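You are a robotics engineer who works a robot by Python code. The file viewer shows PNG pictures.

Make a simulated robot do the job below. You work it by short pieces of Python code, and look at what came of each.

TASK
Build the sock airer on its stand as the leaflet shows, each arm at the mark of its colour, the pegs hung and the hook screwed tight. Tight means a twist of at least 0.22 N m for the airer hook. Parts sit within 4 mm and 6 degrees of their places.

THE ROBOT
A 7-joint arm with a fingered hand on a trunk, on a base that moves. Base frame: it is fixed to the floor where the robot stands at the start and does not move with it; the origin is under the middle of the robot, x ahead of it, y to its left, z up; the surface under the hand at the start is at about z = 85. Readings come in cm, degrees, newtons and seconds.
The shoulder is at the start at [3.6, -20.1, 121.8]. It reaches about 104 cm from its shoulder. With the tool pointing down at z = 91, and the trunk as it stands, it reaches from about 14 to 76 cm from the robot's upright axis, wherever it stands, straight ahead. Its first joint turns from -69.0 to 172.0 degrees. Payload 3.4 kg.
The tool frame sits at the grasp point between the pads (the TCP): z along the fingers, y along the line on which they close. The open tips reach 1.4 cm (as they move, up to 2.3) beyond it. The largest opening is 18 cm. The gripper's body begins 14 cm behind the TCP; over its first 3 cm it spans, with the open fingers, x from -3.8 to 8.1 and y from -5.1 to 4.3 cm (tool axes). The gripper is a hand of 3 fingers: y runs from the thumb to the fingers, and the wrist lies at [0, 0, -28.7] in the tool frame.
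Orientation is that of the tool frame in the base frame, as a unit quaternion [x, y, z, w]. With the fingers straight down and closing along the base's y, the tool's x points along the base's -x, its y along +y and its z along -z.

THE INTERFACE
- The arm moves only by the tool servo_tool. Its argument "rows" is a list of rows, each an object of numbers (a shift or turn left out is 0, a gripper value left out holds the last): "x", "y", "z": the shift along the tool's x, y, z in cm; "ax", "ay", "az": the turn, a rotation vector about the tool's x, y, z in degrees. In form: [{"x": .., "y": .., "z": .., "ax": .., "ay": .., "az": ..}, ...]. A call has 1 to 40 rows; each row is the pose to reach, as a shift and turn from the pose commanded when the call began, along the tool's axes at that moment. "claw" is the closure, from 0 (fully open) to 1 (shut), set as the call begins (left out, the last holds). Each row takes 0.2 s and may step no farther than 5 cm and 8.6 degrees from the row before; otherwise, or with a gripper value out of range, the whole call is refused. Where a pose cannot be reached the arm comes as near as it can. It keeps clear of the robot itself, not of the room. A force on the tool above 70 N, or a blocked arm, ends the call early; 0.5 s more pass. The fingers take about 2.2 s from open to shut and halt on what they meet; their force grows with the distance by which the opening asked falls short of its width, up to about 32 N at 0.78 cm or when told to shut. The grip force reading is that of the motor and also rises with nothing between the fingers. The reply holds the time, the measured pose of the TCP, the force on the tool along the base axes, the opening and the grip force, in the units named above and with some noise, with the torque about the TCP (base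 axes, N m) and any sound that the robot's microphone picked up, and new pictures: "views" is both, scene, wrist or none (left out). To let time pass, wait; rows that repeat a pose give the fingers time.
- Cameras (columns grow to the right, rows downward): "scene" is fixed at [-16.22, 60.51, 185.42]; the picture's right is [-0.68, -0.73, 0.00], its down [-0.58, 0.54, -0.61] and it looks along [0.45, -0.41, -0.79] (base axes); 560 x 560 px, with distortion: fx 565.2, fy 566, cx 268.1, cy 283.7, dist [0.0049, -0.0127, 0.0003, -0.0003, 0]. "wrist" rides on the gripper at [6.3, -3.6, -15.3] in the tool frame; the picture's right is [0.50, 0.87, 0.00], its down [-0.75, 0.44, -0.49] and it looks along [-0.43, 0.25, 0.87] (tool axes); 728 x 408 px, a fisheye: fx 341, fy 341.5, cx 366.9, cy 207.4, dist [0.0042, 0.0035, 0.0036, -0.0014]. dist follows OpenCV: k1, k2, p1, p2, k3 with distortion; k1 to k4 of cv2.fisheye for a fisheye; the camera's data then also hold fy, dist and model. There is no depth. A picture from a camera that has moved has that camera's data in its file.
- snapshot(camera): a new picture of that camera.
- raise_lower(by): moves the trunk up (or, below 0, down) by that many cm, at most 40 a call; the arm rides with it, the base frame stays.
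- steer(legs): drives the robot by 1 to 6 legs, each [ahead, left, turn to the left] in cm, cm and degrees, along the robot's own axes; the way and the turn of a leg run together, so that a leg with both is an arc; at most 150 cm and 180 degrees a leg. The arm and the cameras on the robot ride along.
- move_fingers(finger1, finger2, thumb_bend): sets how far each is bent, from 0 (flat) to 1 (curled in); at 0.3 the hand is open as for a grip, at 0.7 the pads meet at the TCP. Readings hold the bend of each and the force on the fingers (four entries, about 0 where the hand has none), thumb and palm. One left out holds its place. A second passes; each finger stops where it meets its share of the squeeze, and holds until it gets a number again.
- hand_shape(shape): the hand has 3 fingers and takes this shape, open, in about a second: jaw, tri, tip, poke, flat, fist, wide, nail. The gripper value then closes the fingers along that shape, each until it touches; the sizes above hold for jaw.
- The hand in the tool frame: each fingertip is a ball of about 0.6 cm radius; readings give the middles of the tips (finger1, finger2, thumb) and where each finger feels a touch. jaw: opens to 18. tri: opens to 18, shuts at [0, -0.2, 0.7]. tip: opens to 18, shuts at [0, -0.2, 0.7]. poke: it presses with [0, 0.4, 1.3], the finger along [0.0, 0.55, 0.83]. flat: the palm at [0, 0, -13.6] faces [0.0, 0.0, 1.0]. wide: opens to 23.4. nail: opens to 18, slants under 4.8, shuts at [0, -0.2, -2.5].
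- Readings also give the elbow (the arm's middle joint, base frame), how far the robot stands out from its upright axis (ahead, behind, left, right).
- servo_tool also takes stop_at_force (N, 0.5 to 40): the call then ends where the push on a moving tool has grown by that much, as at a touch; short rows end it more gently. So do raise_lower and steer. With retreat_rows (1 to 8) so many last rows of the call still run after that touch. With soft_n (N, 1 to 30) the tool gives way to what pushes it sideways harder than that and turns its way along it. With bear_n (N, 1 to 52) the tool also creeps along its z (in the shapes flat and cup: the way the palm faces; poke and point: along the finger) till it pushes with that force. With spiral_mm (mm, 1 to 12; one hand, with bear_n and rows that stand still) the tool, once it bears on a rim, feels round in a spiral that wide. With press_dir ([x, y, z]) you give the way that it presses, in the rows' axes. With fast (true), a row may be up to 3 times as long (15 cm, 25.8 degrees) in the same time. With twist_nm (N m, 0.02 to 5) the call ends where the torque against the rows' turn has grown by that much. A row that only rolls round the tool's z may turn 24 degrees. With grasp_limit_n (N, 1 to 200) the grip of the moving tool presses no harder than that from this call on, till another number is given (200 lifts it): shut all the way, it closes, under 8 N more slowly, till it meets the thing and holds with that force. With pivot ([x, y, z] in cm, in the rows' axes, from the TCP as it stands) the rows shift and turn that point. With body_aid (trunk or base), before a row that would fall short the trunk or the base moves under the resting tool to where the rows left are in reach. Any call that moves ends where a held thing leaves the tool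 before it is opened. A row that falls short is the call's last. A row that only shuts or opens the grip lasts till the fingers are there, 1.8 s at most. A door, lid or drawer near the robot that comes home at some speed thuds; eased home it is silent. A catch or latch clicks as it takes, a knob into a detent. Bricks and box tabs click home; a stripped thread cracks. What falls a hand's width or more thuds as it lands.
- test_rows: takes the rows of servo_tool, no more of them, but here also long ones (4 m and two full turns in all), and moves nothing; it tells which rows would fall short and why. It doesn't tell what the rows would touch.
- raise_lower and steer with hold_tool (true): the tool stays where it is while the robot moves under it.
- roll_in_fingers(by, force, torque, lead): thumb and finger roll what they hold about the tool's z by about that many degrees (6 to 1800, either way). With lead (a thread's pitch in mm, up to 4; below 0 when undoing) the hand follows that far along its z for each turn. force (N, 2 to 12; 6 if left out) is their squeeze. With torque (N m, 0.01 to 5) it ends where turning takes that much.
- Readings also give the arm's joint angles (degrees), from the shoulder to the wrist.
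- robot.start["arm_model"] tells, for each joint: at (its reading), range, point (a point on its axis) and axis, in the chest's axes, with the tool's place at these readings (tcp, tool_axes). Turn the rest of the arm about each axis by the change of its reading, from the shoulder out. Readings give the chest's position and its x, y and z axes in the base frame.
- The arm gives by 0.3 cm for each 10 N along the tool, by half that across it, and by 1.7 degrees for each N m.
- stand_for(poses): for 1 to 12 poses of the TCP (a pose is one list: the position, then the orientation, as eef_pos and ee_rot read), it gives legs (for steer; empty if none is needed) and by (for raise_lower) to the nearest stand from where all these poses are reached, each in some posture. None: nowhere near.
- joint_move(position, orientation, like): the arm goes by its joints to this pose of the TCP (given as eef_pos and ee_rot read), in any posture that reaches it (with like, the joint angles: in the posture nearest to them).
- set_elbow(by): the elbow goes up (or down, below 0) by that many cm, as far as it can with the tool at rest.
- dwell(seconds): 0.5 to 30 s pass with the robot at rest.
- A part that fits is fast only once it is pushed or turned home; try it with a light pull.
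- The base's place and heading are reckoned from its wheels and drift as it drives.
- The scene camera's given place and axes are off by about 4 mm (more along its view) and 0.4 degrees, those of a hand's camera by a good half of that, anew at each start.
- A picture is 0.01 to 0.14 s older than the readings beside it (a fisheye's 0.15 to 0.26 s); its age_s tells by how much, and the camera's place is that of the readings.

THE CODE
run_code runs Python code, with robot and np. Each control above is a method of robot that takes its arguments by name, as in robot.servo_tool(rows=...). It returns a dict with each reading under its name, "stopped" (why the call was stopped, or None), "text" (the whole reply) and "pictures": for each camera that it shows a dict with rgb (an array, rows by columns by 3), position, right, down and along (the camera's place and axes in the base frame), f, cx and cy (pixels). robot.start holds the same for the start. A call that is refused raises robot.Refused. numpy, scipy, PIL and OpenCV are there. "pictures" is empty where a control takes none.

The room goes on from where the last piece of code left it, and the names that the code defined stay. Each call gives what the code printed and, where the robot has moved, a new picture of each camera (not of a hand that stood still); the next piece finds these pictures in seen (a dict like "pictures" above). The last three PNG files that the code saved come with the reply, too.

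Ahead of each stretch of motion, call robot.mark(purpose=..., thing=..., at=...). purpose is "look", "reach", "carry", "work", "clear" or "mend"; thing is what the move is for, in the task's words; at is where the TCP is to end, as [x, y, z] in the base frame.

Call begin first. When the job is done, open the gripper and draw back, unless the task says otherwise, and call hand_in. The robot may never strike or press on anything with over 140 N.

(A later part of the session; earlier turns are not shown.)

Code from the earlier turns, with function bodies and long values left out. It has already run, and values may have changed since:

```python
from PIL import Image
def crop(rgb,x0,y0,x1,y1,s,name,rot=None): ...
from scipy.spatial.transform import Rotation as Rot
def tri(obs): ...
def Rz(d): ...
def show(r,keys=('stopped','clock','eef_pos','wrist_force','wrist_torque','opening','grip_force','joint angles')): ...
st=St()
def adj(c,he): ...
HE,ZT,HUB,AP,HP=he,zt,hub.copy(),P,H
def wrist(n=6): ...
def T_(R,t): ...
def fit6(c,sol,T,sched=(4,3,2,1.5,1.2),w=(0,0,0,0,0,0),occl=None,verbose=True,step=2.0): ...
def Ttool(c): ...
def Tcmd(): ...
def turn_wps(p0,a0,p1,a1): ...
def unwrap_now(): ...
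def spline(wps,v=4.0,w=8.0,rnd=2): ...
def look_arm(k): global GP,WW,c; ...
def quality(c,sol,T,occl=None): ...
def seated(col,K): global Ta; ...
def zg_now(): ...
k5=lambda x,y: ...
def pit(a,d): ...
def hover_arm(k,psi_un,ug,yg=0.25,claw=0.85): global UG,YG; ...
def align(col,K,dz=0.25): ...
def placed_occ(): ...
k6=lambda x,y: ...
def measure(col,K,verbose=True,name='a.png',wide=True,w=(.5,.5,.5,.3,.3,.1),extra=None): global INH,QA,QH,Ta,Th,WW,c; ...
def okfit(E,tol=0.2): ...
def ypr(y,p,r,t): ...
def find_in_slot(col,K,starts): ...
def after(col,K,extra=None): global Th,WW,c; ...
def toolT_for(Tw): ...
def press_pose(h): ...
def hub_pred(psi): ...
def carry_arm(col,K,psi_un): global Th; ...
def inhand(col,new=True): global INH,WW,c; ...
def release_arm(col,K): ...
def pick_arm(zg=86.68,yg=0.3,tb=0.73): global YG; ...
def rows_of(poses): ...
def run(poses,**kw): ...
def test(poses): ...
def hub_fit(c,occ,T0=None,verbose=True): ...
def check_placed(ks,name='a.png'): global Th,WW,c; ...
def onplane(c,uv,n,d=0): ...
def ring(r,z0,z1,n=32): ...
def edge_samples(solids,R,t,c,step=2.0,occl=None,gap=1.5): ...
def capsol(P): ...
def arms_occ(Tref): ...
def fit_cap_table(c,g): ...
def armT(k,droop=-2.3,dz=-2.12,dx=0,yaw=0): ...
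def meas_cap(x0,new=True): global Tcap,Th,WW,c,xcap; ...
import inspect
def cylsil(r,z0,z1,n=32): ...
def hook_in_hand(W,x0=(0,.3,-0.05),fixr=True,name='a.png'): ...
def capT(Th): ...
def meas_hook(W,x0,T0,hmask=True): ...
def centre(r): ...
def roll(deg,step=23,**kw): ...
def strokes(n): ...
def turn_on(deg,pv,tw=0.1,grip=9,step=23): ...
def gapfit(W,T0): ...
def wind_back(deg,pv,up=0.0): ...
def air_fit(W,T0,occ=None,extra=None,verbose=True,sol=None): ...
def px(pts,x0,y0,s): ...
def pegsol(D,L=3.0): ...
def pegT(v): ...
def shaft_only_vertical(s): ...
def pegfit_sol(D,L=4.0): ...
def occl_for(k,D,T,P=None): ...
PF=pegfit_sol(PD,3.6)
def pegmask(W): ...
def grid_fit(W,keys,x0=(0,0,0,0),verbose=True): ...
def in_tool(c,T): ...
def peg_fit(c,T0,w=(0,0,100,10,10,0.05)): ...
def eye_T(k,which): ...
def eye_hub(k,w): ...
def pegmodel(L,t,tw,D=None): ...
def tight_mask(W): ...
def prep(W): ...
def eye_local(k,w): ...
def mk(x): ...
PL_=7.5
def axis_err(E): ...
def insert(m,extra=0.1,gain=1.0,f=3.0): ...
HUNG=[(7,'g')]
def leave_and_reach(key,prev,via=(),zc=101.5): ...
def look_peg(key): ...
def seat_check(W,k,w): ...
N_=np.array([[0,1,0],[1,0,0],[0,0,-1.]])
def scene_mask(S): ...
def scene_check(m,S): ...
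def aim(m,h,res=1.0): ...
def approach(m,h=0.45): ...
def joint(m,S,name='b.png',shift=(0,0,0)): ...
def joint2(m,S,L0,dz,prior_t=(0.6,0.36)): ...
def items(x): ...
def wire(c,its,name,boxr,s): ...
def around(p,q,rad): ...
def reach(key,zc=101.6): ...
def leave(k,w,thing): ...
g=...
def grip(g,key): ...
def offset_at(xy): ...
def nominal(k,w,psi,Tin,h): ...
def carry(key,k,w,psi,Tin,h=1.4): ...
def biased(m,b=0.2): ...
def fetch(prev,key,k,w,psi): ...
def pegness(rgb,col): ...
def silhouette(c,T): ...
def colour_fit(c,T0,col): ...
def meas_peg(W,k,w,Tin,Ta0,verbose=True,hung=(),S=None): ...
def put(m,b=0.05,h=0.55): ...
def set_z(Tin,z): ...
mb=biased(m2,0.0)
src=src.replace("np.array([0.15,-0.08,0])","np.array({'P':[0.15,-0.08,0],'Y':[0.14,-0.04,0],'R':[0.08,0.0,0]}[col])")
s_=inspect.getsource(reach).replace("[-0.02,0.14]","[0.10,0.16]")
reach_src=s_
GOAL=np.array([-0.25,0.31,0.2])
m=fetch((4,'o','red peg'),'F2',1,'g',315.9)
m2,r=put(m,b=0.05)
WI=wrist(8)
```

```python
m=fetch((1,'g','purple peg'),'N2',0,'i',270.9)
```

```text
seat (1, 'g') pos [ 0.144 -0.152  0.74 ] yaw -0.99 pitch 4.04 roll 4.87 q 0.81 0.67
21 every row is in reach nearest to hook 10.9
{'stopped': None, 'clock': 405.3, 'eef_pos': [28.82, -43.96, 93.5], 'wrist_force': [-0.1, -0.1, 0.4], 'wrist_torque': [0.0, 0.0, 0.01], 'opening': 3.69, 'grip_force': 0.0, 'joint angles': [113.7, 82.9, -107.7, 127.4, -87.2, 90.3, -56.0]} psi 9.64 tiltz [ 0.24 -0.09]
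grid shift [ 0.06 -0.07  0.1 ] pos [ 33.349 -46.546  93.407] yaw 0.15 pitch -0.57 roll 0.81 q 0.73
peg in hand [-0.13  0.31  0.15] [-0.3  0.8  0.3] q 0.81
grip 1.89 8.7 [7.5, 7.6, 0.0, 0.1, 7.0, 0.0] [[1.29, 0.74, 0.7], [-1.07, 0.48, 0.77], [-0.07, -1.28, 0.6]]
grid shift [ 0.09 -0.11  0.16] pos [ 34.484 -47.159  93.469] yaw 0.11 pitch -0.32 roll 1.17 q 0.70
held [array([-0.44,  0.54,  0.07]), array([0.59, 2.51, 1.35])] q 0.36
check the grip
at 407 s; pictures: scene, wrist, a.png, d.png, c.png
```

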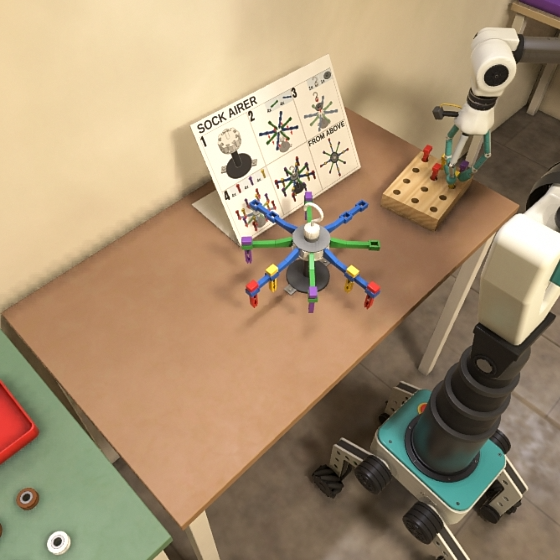

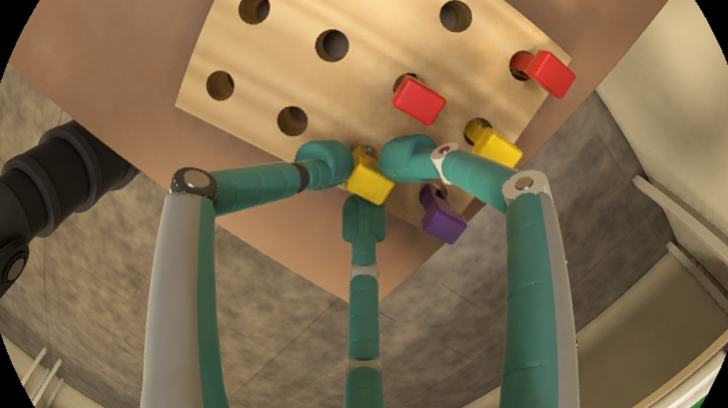

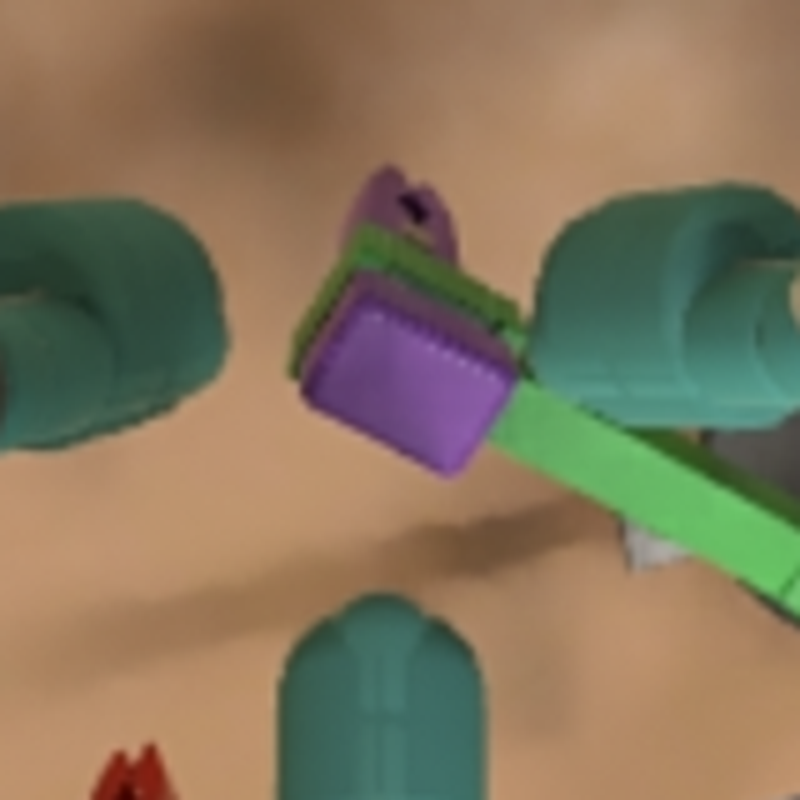

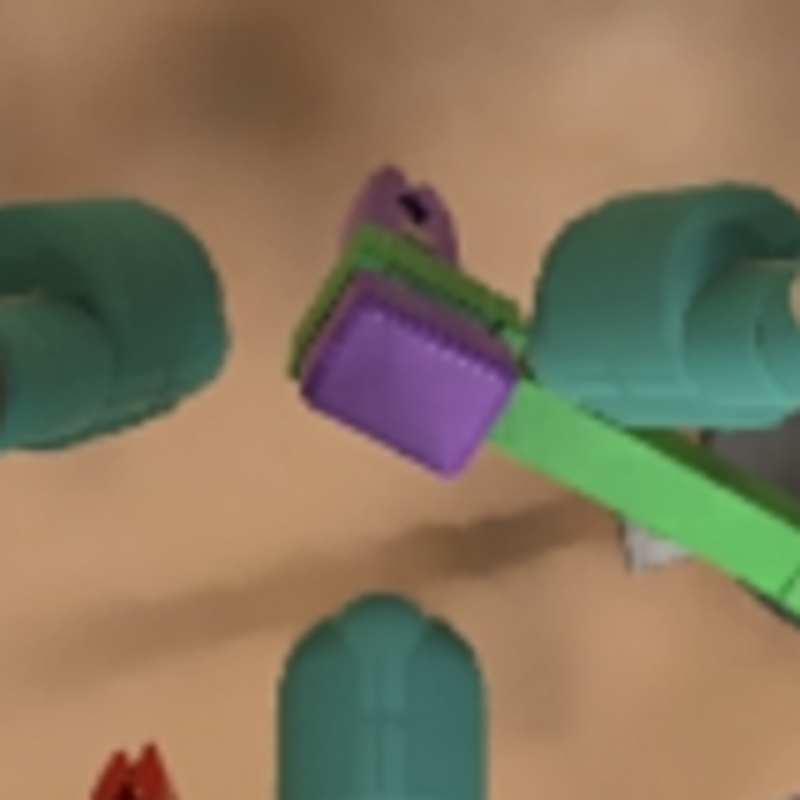

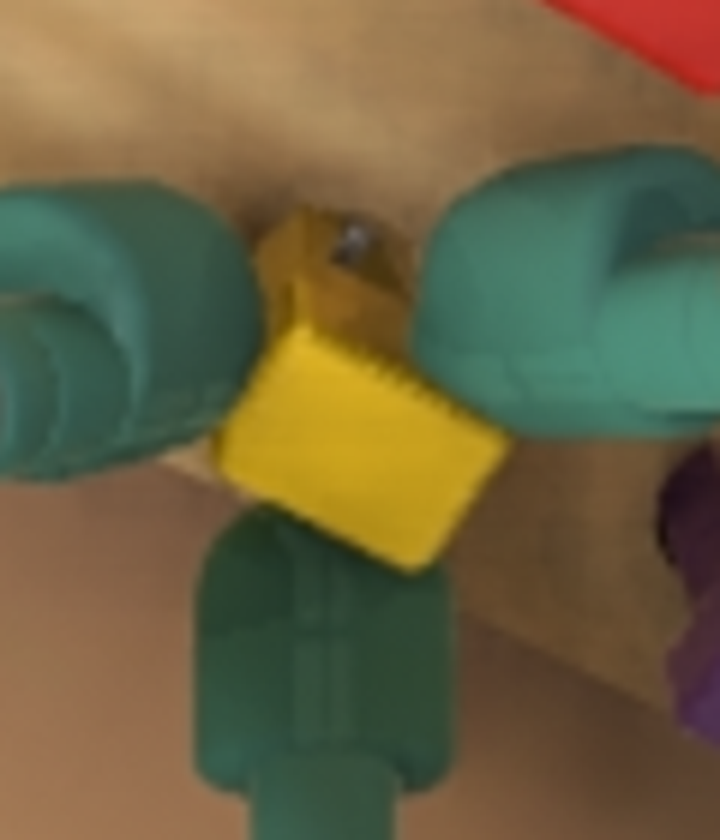

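```python
def head_fit(c,z):
    Tt=Ttool(c); best=None
    for x0 in (-0.3,-0.05):
        for y0 in (0.35,0.6,0.85):
            T=fit6(c,PF[:1],Tt@T_(N_,[x0,y0,z]),w=(0,0,300,3,3,.05),sched=(3,2,1.5,1.2),step=0.7,verbose=False); q=quality(c,PF[:1],T)
            if best is None or q>best[0]+.02: best=(q,T)
    return best
def held(g,key):
    W=wrist(8); c=prep(W); Tt=Ttool(c); r=st.r
    foot=g['e']+(GOAL-g['e'])*0.7+[0,0,PL_]; z=float(np.clip(0.5*(foot[2]-PL_)+0.5*0.2-0.06,0.03,0.3))
    q,T=head_fit(c,z); Tin=np.linalg.inv(Tt)@T; a=foot-Tin[:3,3]; a/=np.linalg.norm(a); a[:2]=np.clip(a[:2]*0.8,-.06,.06); a/=np.linalg.norm(a)
    Tin[:3,:3]=Rot.from_rotvec(np.cross(-Tin[:3,2],a)).as_matrix()@Tin[:3,:3]
    print('held',[v.round(2) for v in in_tool(c,Tt@Tin)],'q %.2f'%q); crop(W['rgb'],310,110,430,250,6,'c.png')
    ok=1.0<r['opening']<2.1 and r['grip_force']>5.5 and q>0.55 and abs(in_tool(c,Tt@Tin)[1][0])<8
    return Tin if ok else None
def grip(g,key):
    d=Ttool(g['c'])[:3,:3]@(g['e']-GOAL); Pg=st.p+d*0.8; R=Rz(float(np.clip(g['ang'][0],-4,4)))@st.R if abs(g['ang'][0])>1.8 else st.R
    r=run([(Pg,R)]*5,claw=1.0,grasp_limit_n=9); print('grip',r['opening'],r['grip_force'],r['finger forces'],r['fingertips'])
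    return held(g,key)
Tin=held(g,'N2')
if Tin is not None: m=carry('N2',0,'i',270.9,Tin)
```

```text
held [array([-0.07,  0.38,  0.13]), array([-0.42,  0.42, -0.88])] q 0.81
22 every row is in reach nearest to hook 11.2 lowest over airer 106.9
{'stopped': None, 'clock': 411.8, 'eef_pos': [47.67, -0.45, 105.48], 'wrist_force': [-0.3, -0.7, 0.1], 'wrist_torque': [0.02, -0.04, -0.01], 'opening': 1.8, 'grip_force': 8.5, 'joint angles': [119.2, 4.5, -109.6, 70.1, -58.7, 84.4, 57.6]} psi -88.71 tiltz [-1.54  0.23]
end in tool: colour [-0.101  0.319] edges [-0.152  0.161] cost 127
airer pos [35.809 -0.285 97.795] yaw 0.77 pitch 0.16 roll -0.20 q 0.90
q peg 0.72 eye 0.90 in hand [-0.02  0.45  0.13] [-1.8  1.6 -0.8] | axis off [-0.185  0.155] tip [-0.11  0.19  1.41] yaw -1.4 lean [-2.4 -1.2] eye shift [0.05 0.01]
scene says the shaft is off by -0.098 along [0.71 0.7 ] q 0.82
at 412 s; pictures: scene, wrist, c.png, a.png, b.png
```

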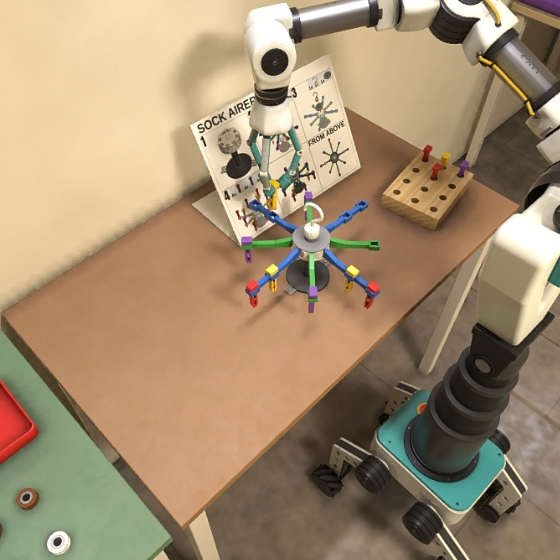

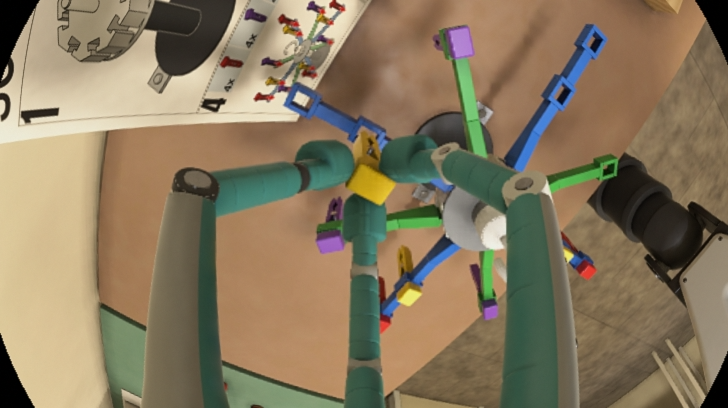

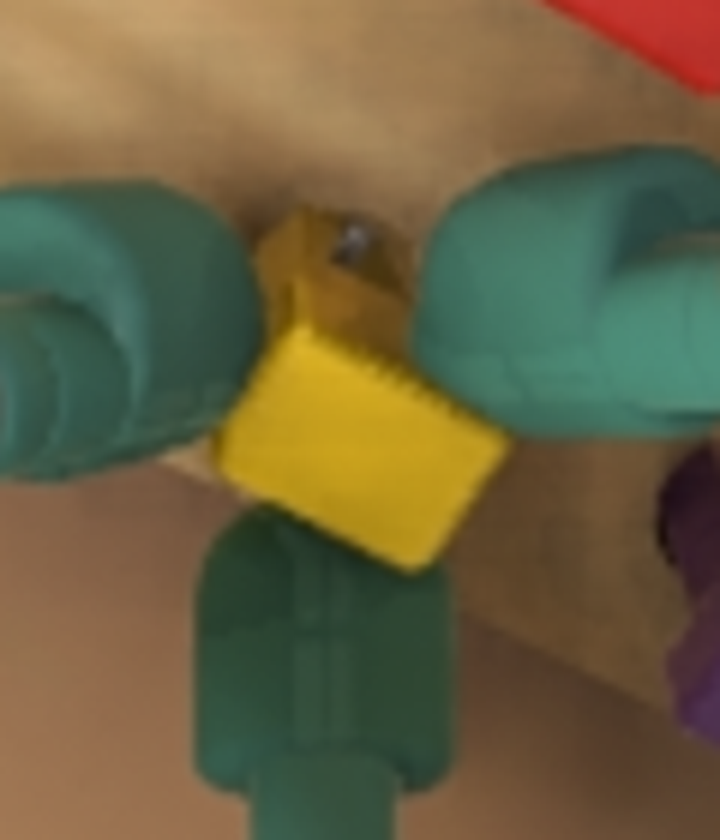

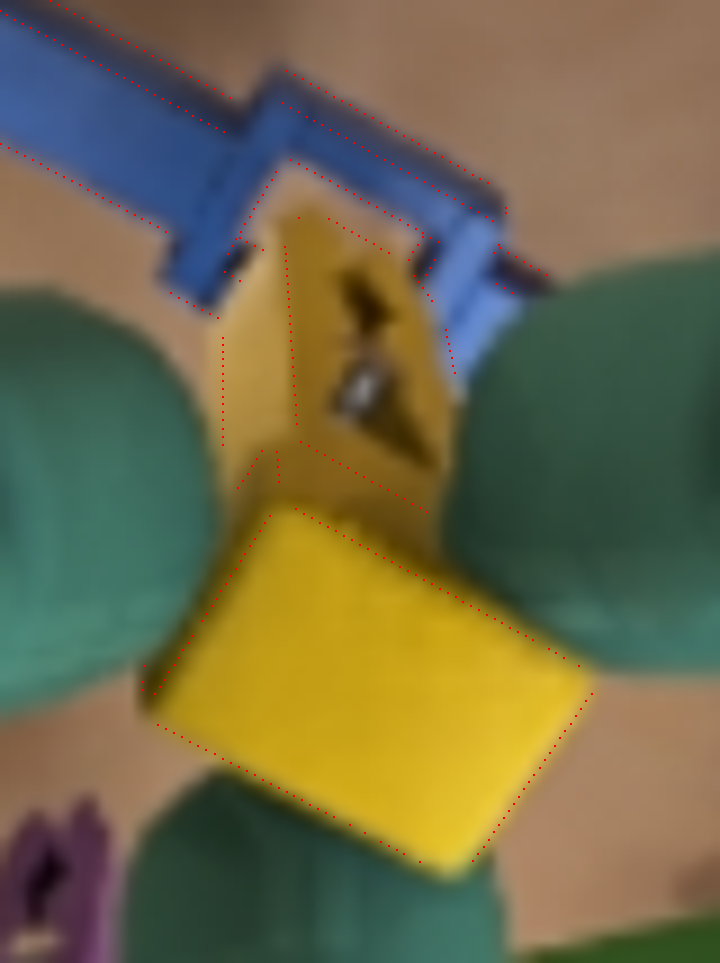

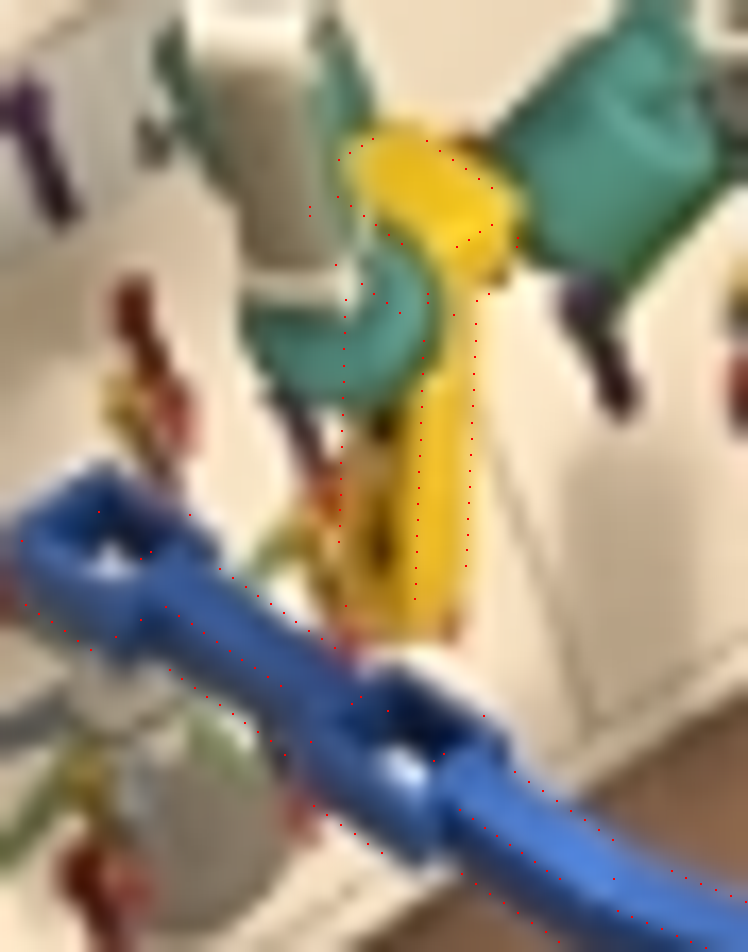

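```python
TIPFIX=None
src=src.replace("    occ=HOOK+","    if TIPFIX is not None:\n        dv=Tt[:3,:3]@np.r_[np.array(TIPFIX)-tip(Tp),0]; Tp[:3,:3]=Rot.from_rotvec(np.cross(-Tp[:3,2],dv)/PL_).as_matrix()@Tp[:3,:3]; agree=True\n    occ=HOOK+"); exec(src)
TIPFIX=(-0.095,0.15)
m=meas_peg(m['W'],0,'i',m['Tin'],m['Ta'],hung=HUNG); Image.open('a.png').save('c.png')
m2=approach(biased(m,0.03),0.55); print(biased(m2,0.03)['er'])
```

```text
end in tool: colour [-0.083  0.322] edges [-0.128  0.161] cost 127
airer pos [35.809 -0.285 97.795] yaw 0.77 pitch 0.16 roll -0.21 q 0.90
q peg 0.74 eye 0.91 in hand [-0.03  0.45  0.13] [-1.8  2.3 -0.6] | axis off [-0.296  0.195] tip [-0.2   0.23  1.41] yaw -1.5 lean [-3.1 -1. ] eye shift [0.05 0.01]
shift [ 0.01  0.22 -0.9 ] turn [-2.1 -0.  -1.5]
{'stopped': None, 'clock': 413.2, 'eef_pos': [47.62, -0.14, 104.49], 'wrist_force': [0.3, -0.7, -1.1], 'opening': 1.82} psi -87.08 tiltz [-3.39 -0.25]
end in tool: colour [-0.238  0.437] edges [-0.223  0.239] cost 142
airer pos [35.767 -0.2   97.765] yaw 0.76 pitch 0.18 roll -0.24 q 0.91
q peg 0.81 eye 0.94 in hand [-0.    0.46  0.13] [-1.4  2.3 -0.8] | axis off [-0.018 -0.004] tip [0.   0.01 0.49] yaw 0.6 lean [-1.2 -0.8] eye shift [0.04 0.01]
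scene says the shaft is off by -0.038 along [0.71 0.71] q 0.88
[-0.024  0.004]
at 413 s; pictures: scene, wrist, c.png, a.png, b.png
```

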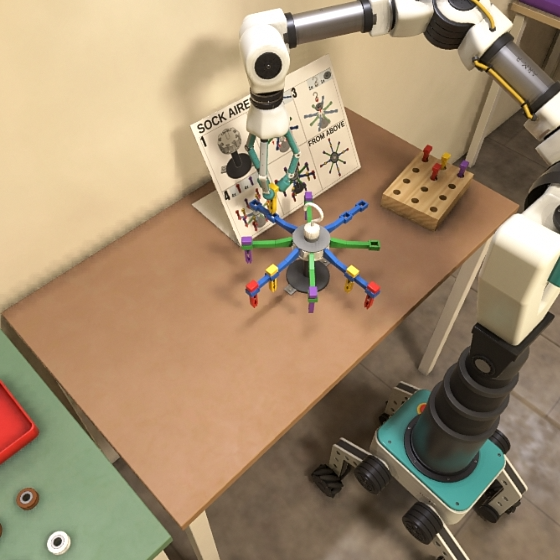

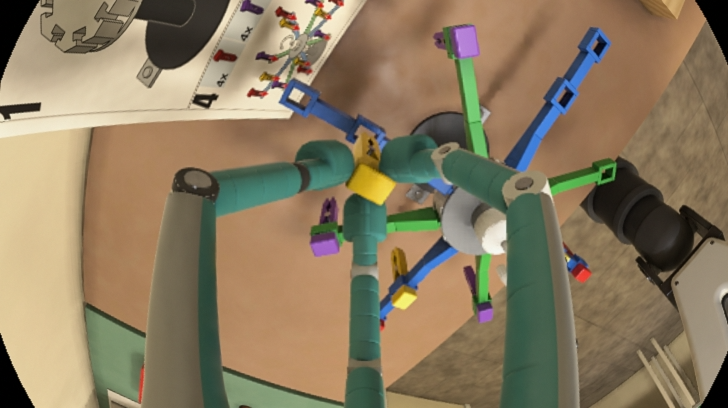

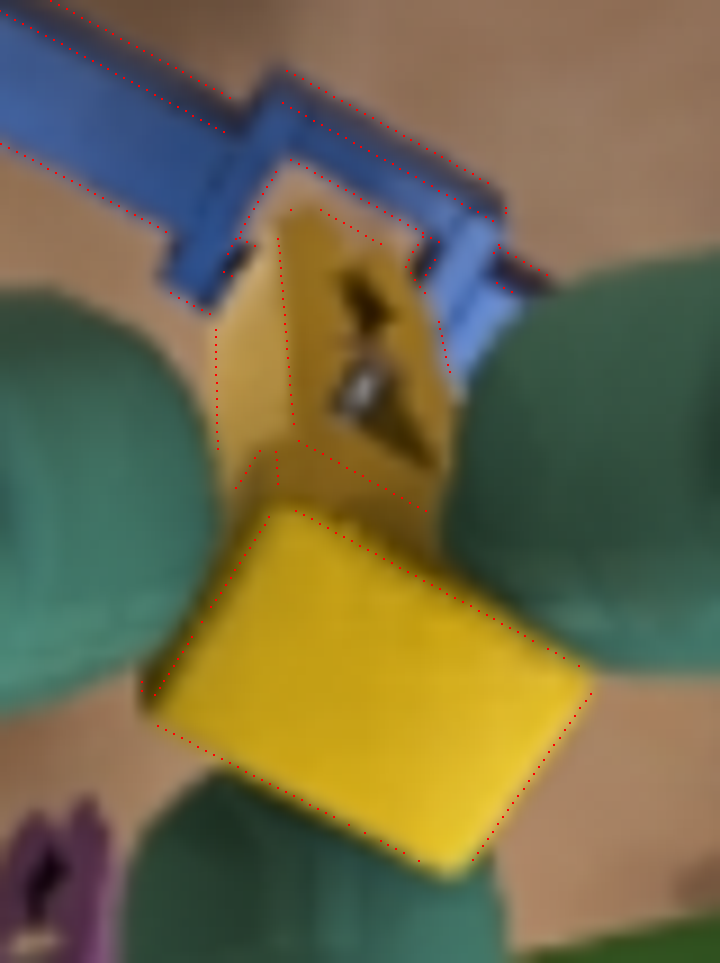

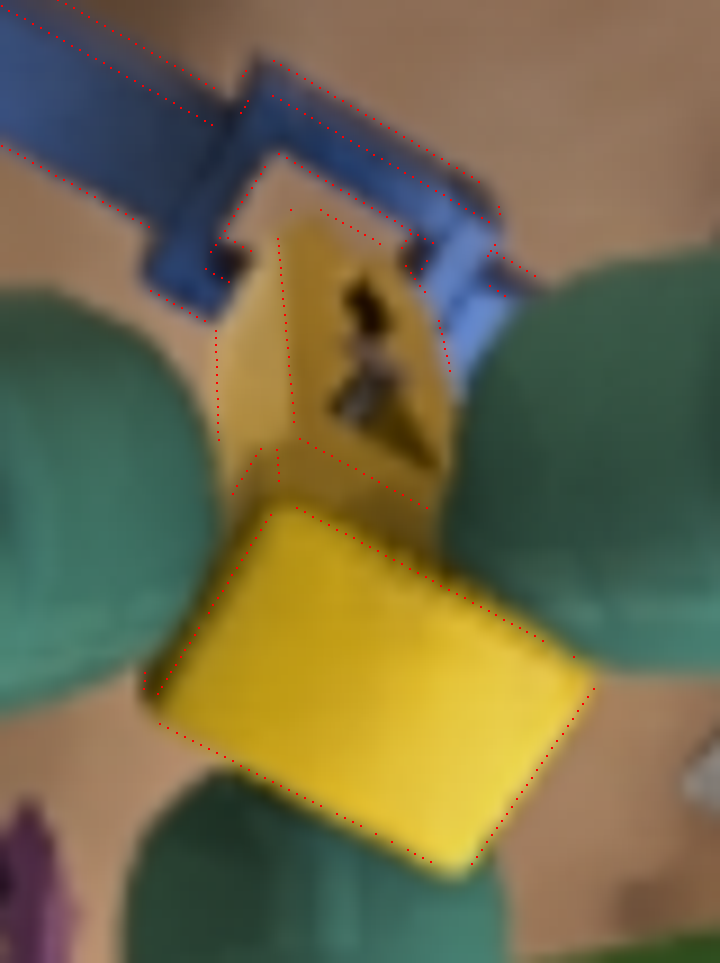

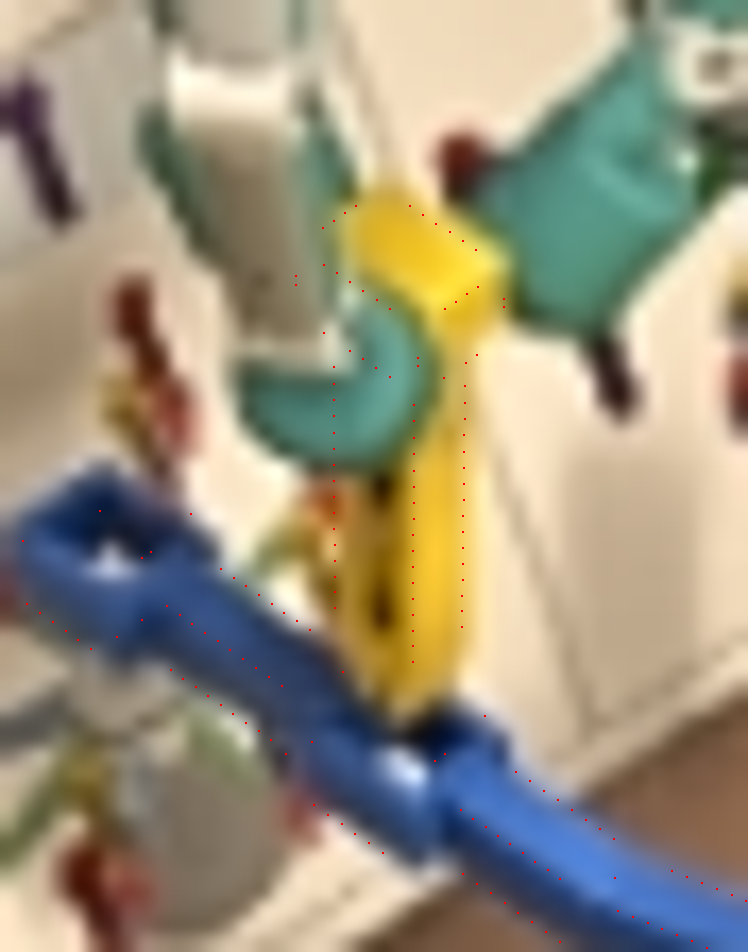

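```python
mb=biased(m2,0.0); mb['er']=np.array([0.01,-0.02]); TIPFIX=None
r=insert(mb,extra=-0.12); show(r); print(r['finger forces'])
WI=wrist(8); crop(WI['rgb'],290,90,450,250,5,'c.png')
```

```text
went down 6.60 of 6.88
{'stopped': None, 'clock': 416.9, 'eef_pos': [47.53, -0.02, 97.89], 'wrist_force': [-1.2, 0.6, 0.5], 'wrist_torque': [-0.01, 0.04, -0.02], 'opening': 1.63, 'grip_force': 9.3, 'joint angles': [112.8, 3.5, -111.9, 70.5, -61.7, 80.2, 56.7]} psi -87.24 tiltz [-3.47 -0.33]
[9.3, 9.7, 0.0, 0.1, 4.7, 0.0]
at 417 s; pictures: scene, wrist, c.png
```

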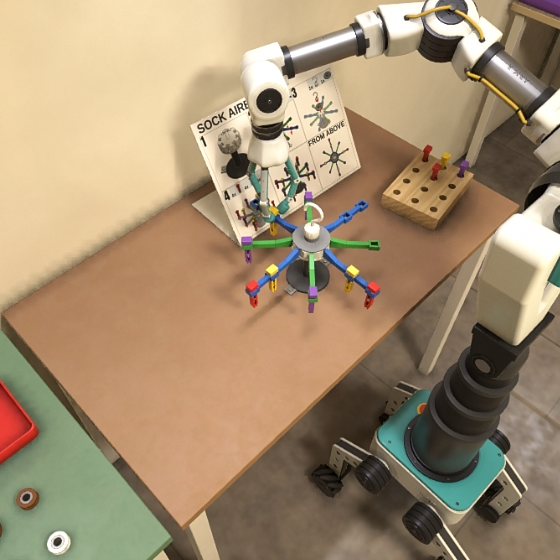

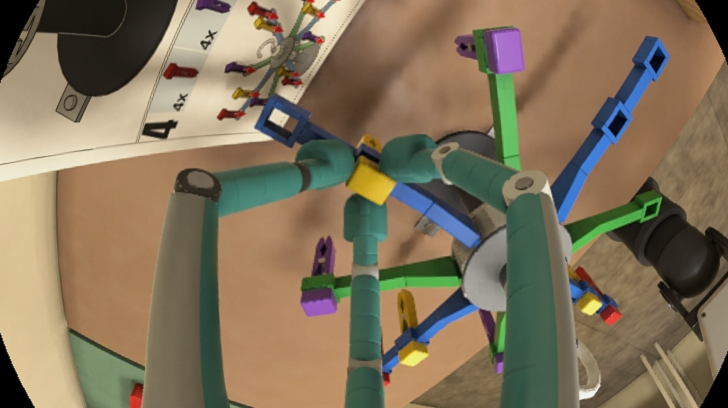

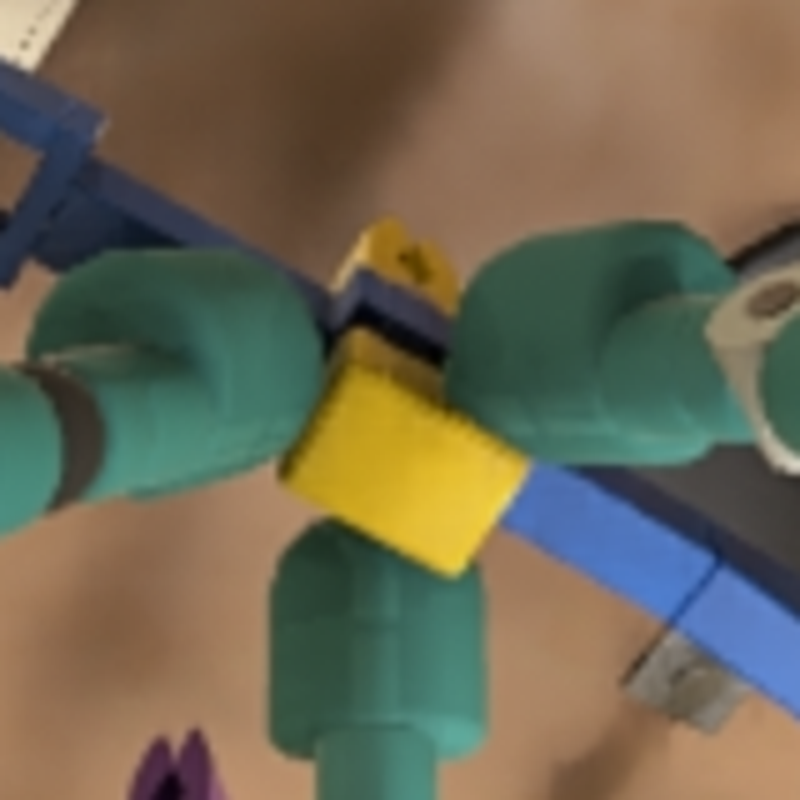

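```python
ca=adj(m['W'],HE); cb=adj(WI,HE)
P1,e1=tri([(ca,(213.5,104.5)),(cb,(158.5,128))]); P2,e2=tri([(ca,(158,79)),(cb,(70,103))]); print(P1,e1,P2,e2)
slope=[(p[0]-53.1)/(p[2]-85.15) for p in (P1,P2)]; print(slope)
if min(slope)>0.5: m=fetch((0,'i','yellow peg'),'M2',0,'o',270.9)
```

```text
[58.367  2.691 97.598] [array([-0.29, -0.46]), array([0.41, 0.64])] [ 61.118   1.03  102.039] [array([0.14, 0.51]), array([-0.24, -0.75])]
[np.float64(0.42312222276061484), np.float64(0.4747231231743932)]
at 417 s; pictures: none, as the robot has not moved
```

```python
exec(reach_src.replace("r=run(ps); show(r)","r=run(ps,claw=0.8); show(r)"))
def leave(k,w,thing,claw=0.8):
    p0=st.p.copy(); R0=st.R.copy(); up=-R0[:,2]
    robot.mark(purpose='clear',thing=thing,at=[float(v) for v in p0+up*2.6])
    r=run([(p0+up*d,R0) for d in (0.12,0.2,0.5,1.5,2.3,2.6)],claw=claw)
    W=wrist(6); crop(W['rgb'],290,90,450,250,5,'a.png'); HUNG.append((k,w)); return r
m=fetch((0,'i','yellow peg'),'M2',0,'o',450.9)
```

```text
19 every row is in reach nearest to hook 11.6
{'stopped': None, 'clock': 422.6, 'eef_pos': [33.59, -43.18, 93.62], 'wrist_force': [0.5, -0.8, -0.3], 'wrist_torque': [0.02, 0.01, -0.02], 'opening': 3.7, 'grip_force': 0.0, 'joint angles': [117.5, 75.3, -113.8, 119.7, -85.6, 86.5, -57.0]} psi 9.52 tiltz [0.23 0.02]
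grid shift [-0.14 -0.06  0.05] pos [ 34.261 -47.102  93.357] yaw -0.10 pitch -0.25 roll -0.14 q 0.64
peg in hand [-0.2   0.28  0.34] [-0.2 -0.3  0. ] q 0.64
grip 1.94 9.3 [7.2, 7.2, 0.1, 0.1, 6.8, 0.1] [[1.19, 0.58, 0.69], [-1.19, 0.61, 0.71], [0.01, -1.3, 0.64]]
held [array([-0.23,  0.35,  0.16]), array([ 0.07,  0.29, -0.04])] q 0.78
22 every row is in reach nearest to hook 15.2 lowest over airer 106.9
{'stopped': None, 'clock': 428.8, 'eef_pos': [52.3, 0.14, 105.36], 'wrist_force': [0.0, -1.0, 0.2], 'wrist_torque': [0.03, -0.03, 0.03], 'opening': 1.75, 'grip_force': 8.5, 'joint angles': [110.6, 1.7, -97.9, 58.1, -71.4, 93.2, -125.3]} psi 90.49 tiltz [-0.65 -0.  ]
end in tool: colour [-0.264  0.2  ] edges [-0.176  0.146] cost 133
airer pos [35.906 -0.293 97.758] yaw 0.71 pitch -0.05 roll 0.71 q 0.91
q peg 0.69 eye 0.90 in hand [-0.23  0.51  0.16] [-1.4  2.5  0. ] | axis off [ 0.512 -0.03 ] tip [ 0.48 -0.05  1.45] yaw -1.8 lean [1.1 0.6] eye shift [ 0.04 -0.02]
scene says the shaft is off by 0.091 along [0.68 0.74] q 0.78
at 429 s; pictures: scene, wrist, c.png, a.png, b.png
```

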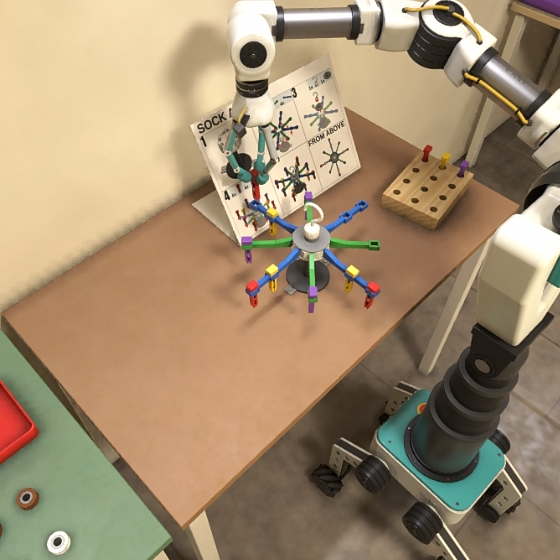

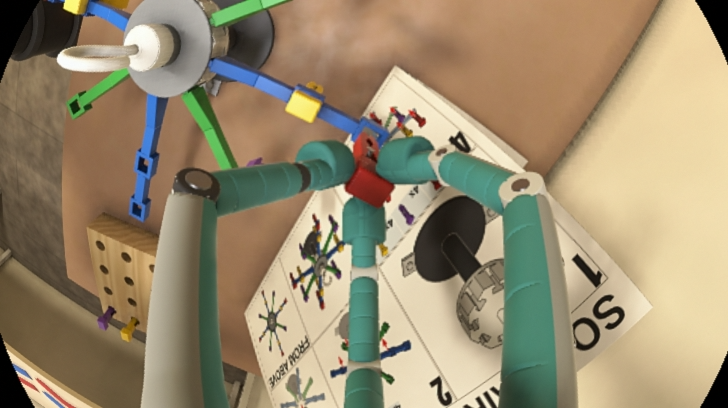

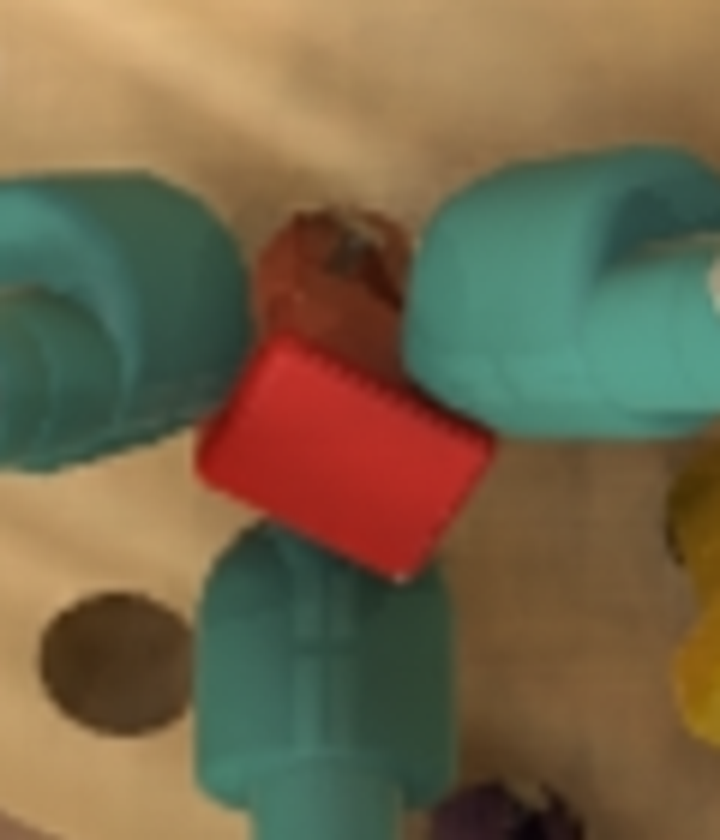

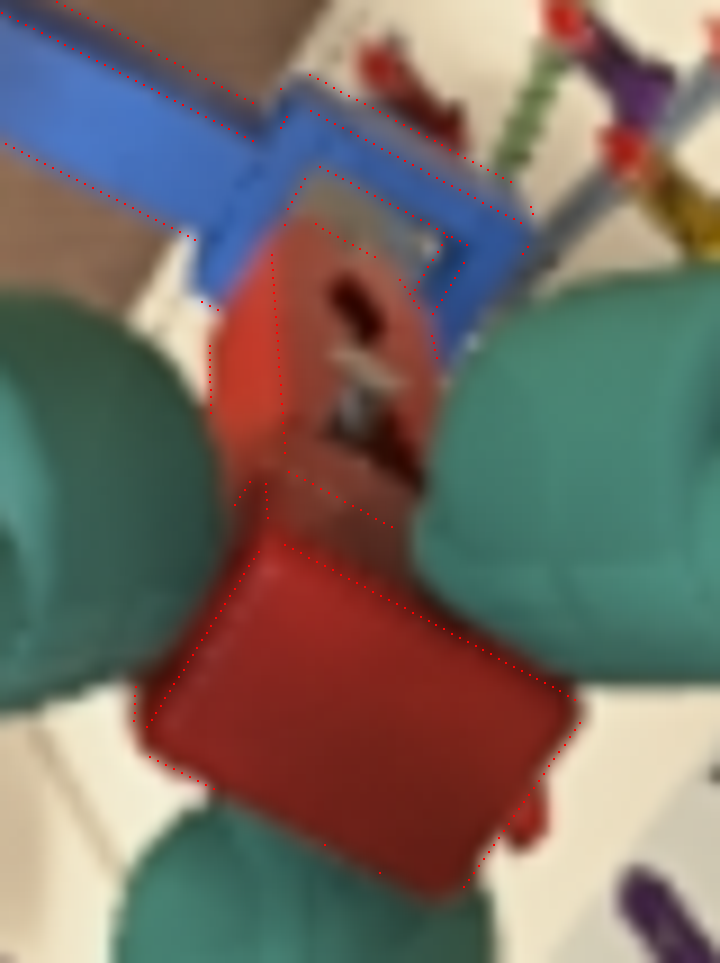

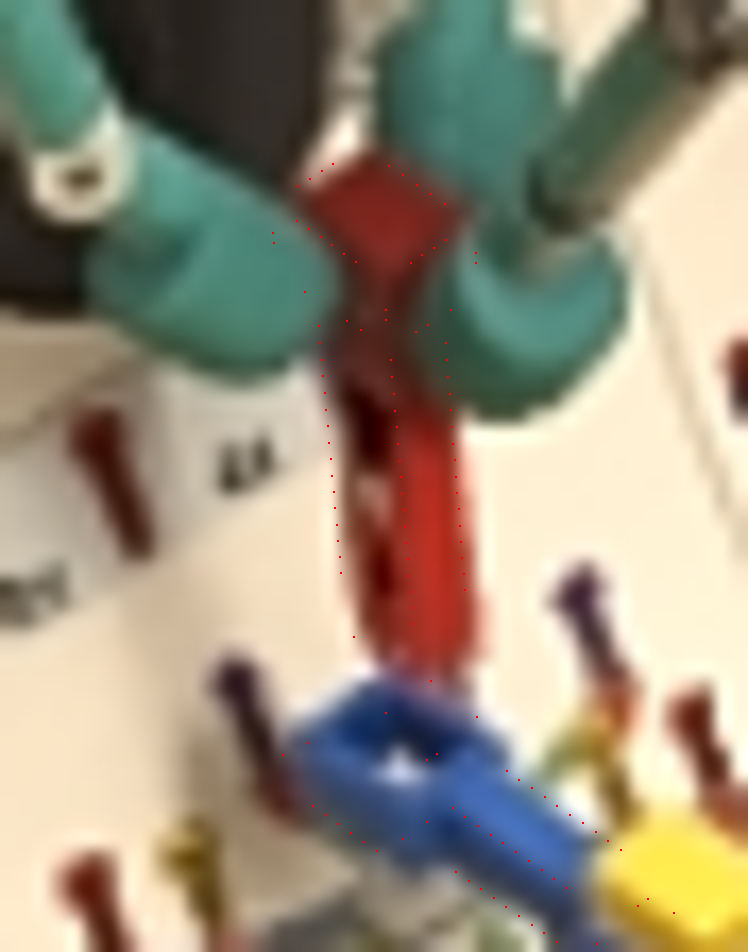

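```python
TIPFIX=(-0.185,0.16)
m=meas_peg(m['W'],0,'o',m['Tin'],m['Ta'],hung=HUNG)
m2=approach(biased(m,0.03),0.55); print(biased(m2,0.03)['er'])
```

```text
end in tool: colour [-0.271  0.193] edges [-0.177  0.145] cost 134
airer pos [35.91  -0.291 97.765] yaw 0.70 pitch -0.06 roll 0.72 q 0.92
q peg 0.68 eye 0.90 in hand [-0.23  0.51  0.16] [-1.4  2.7  0.3] | axis off [ 0.528 -0.071] tip [ 0.49 -0.08  1.44] yaw -1.8 lean [1.2 0.4] eye shift [ 0.04 -0.02]
shift [ 0.45 -0.08 -0.94] turn [-0.2  0.1 -1.8]
{'stopped': None, 'clock': 430.0, 'eef_pos': [52.64, 0.18, 104.31], 'wrist_force': [0.6, -0.8, -0.4], 'opening': 1.78} psi 92.59 tiltz [-0.65 -0.01]
end in tool: colour [-0.191  0.155] edges [-0.191  0.184] cost 128
airer pos [35.989 -0.228 97.708] yaw 0.70 pitch -0.00 roll 0.70 q 0.91
q peg 0.70 eye 0.91 in hand [-0.21  0.52  0.16] [-0.1  2.8  0.2] | axis off [0.04  0.021] tip [0.02 0.01 0.46] yaw 1.5 lean [1.2 0.6] eye shift [ 0.04 -0.01]
scene says the shaft is off by 0.067 along [0.67 0.74] q 0.67
[0.047 0.013]
at 430 s; pictures: scene, wrist, a.png, b.png
```

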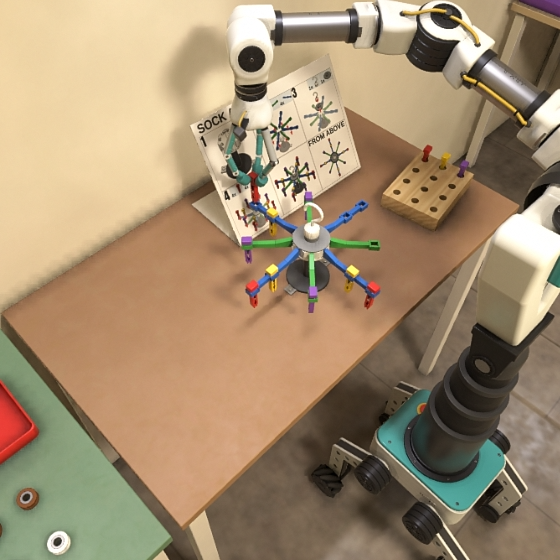

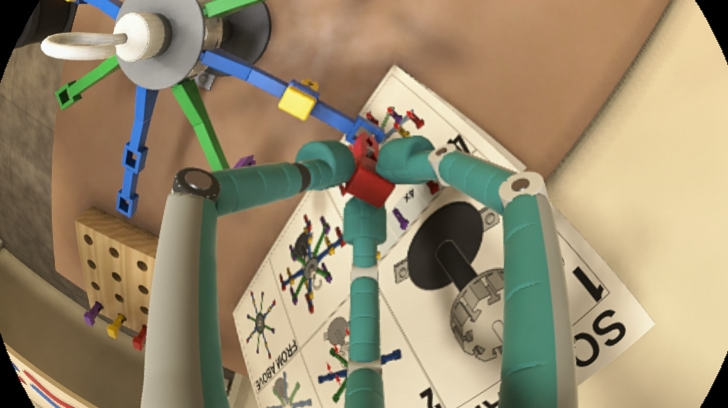

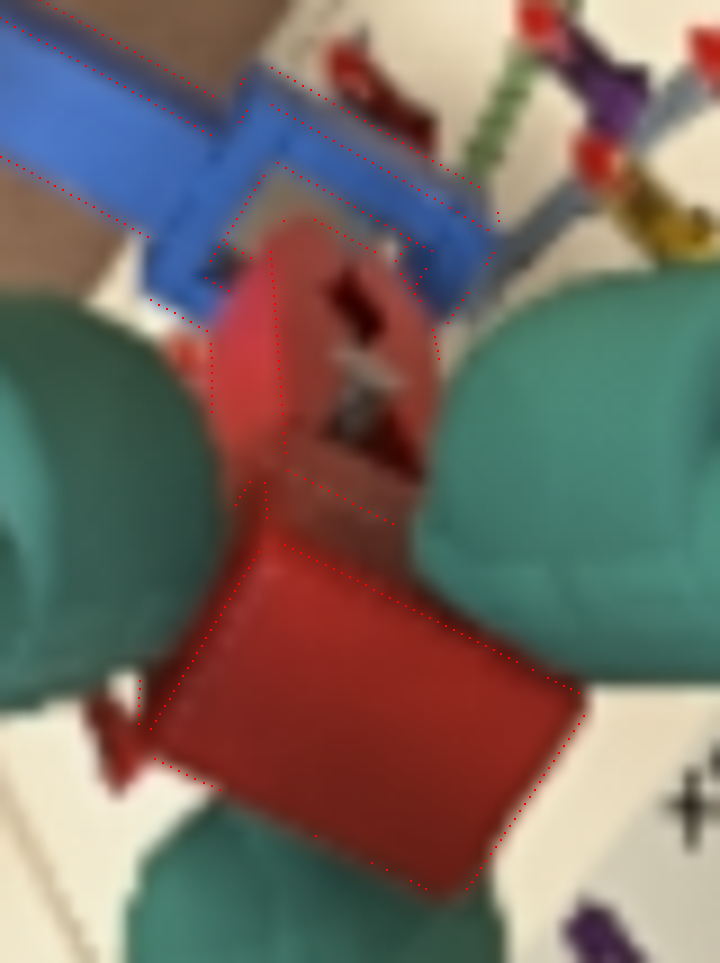

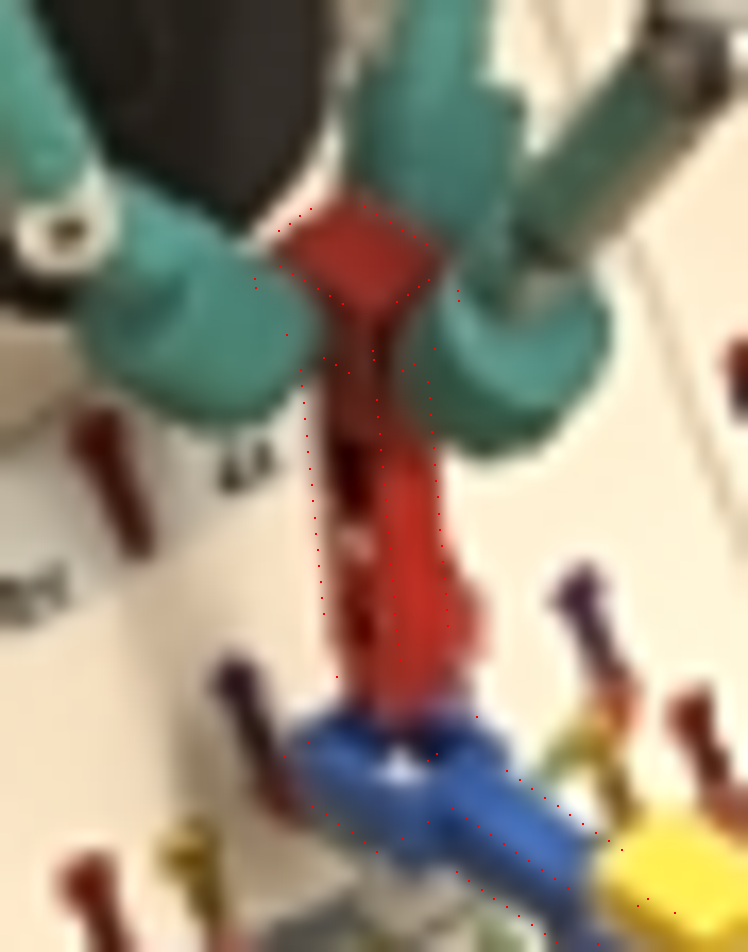

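```python
mb=biased(m2,0.03); mb['er']=np.array([0.05,0.025]); TIPFIX=None
r=insert(mb,extra=-0.12); show(r); print(r['finger forces'])
WI=wrist(8); crop(WI['rgb'],220,60,450,250,4,'c.png')
```

```text
STOPPED stopped in row 5: the force on the tool changed by as much as was asked; the commanded pose now lies on the row's line, as far along as the tool got
went down 0.83 of 6.88
{'stopped': "stopped in row 5: the force on the tool changed by as much as was asked; the commanded pose now lies on the row's line, as far along as the tool got", 'clock': 431.7, 'eef_pos': [52.64, 0.2, 103.48], 'wrist_force': [0.9, 0.5, 1.3], 'wrist_torque': [0.0, 0.03, 0.02], 'opening': 1.74, 'grip_force': 9.8, 'joint angles': [109.3, 1.7, -99.5, 58.1, -71.5, 91.2, -127.8]} psi 92.43 tiltz [-0.65 -0.01]
[10.1, 10.1, 0.0, 0.1, 4.1, 0.0]
at 432 s; pictures: scene, wrist, c.png
```

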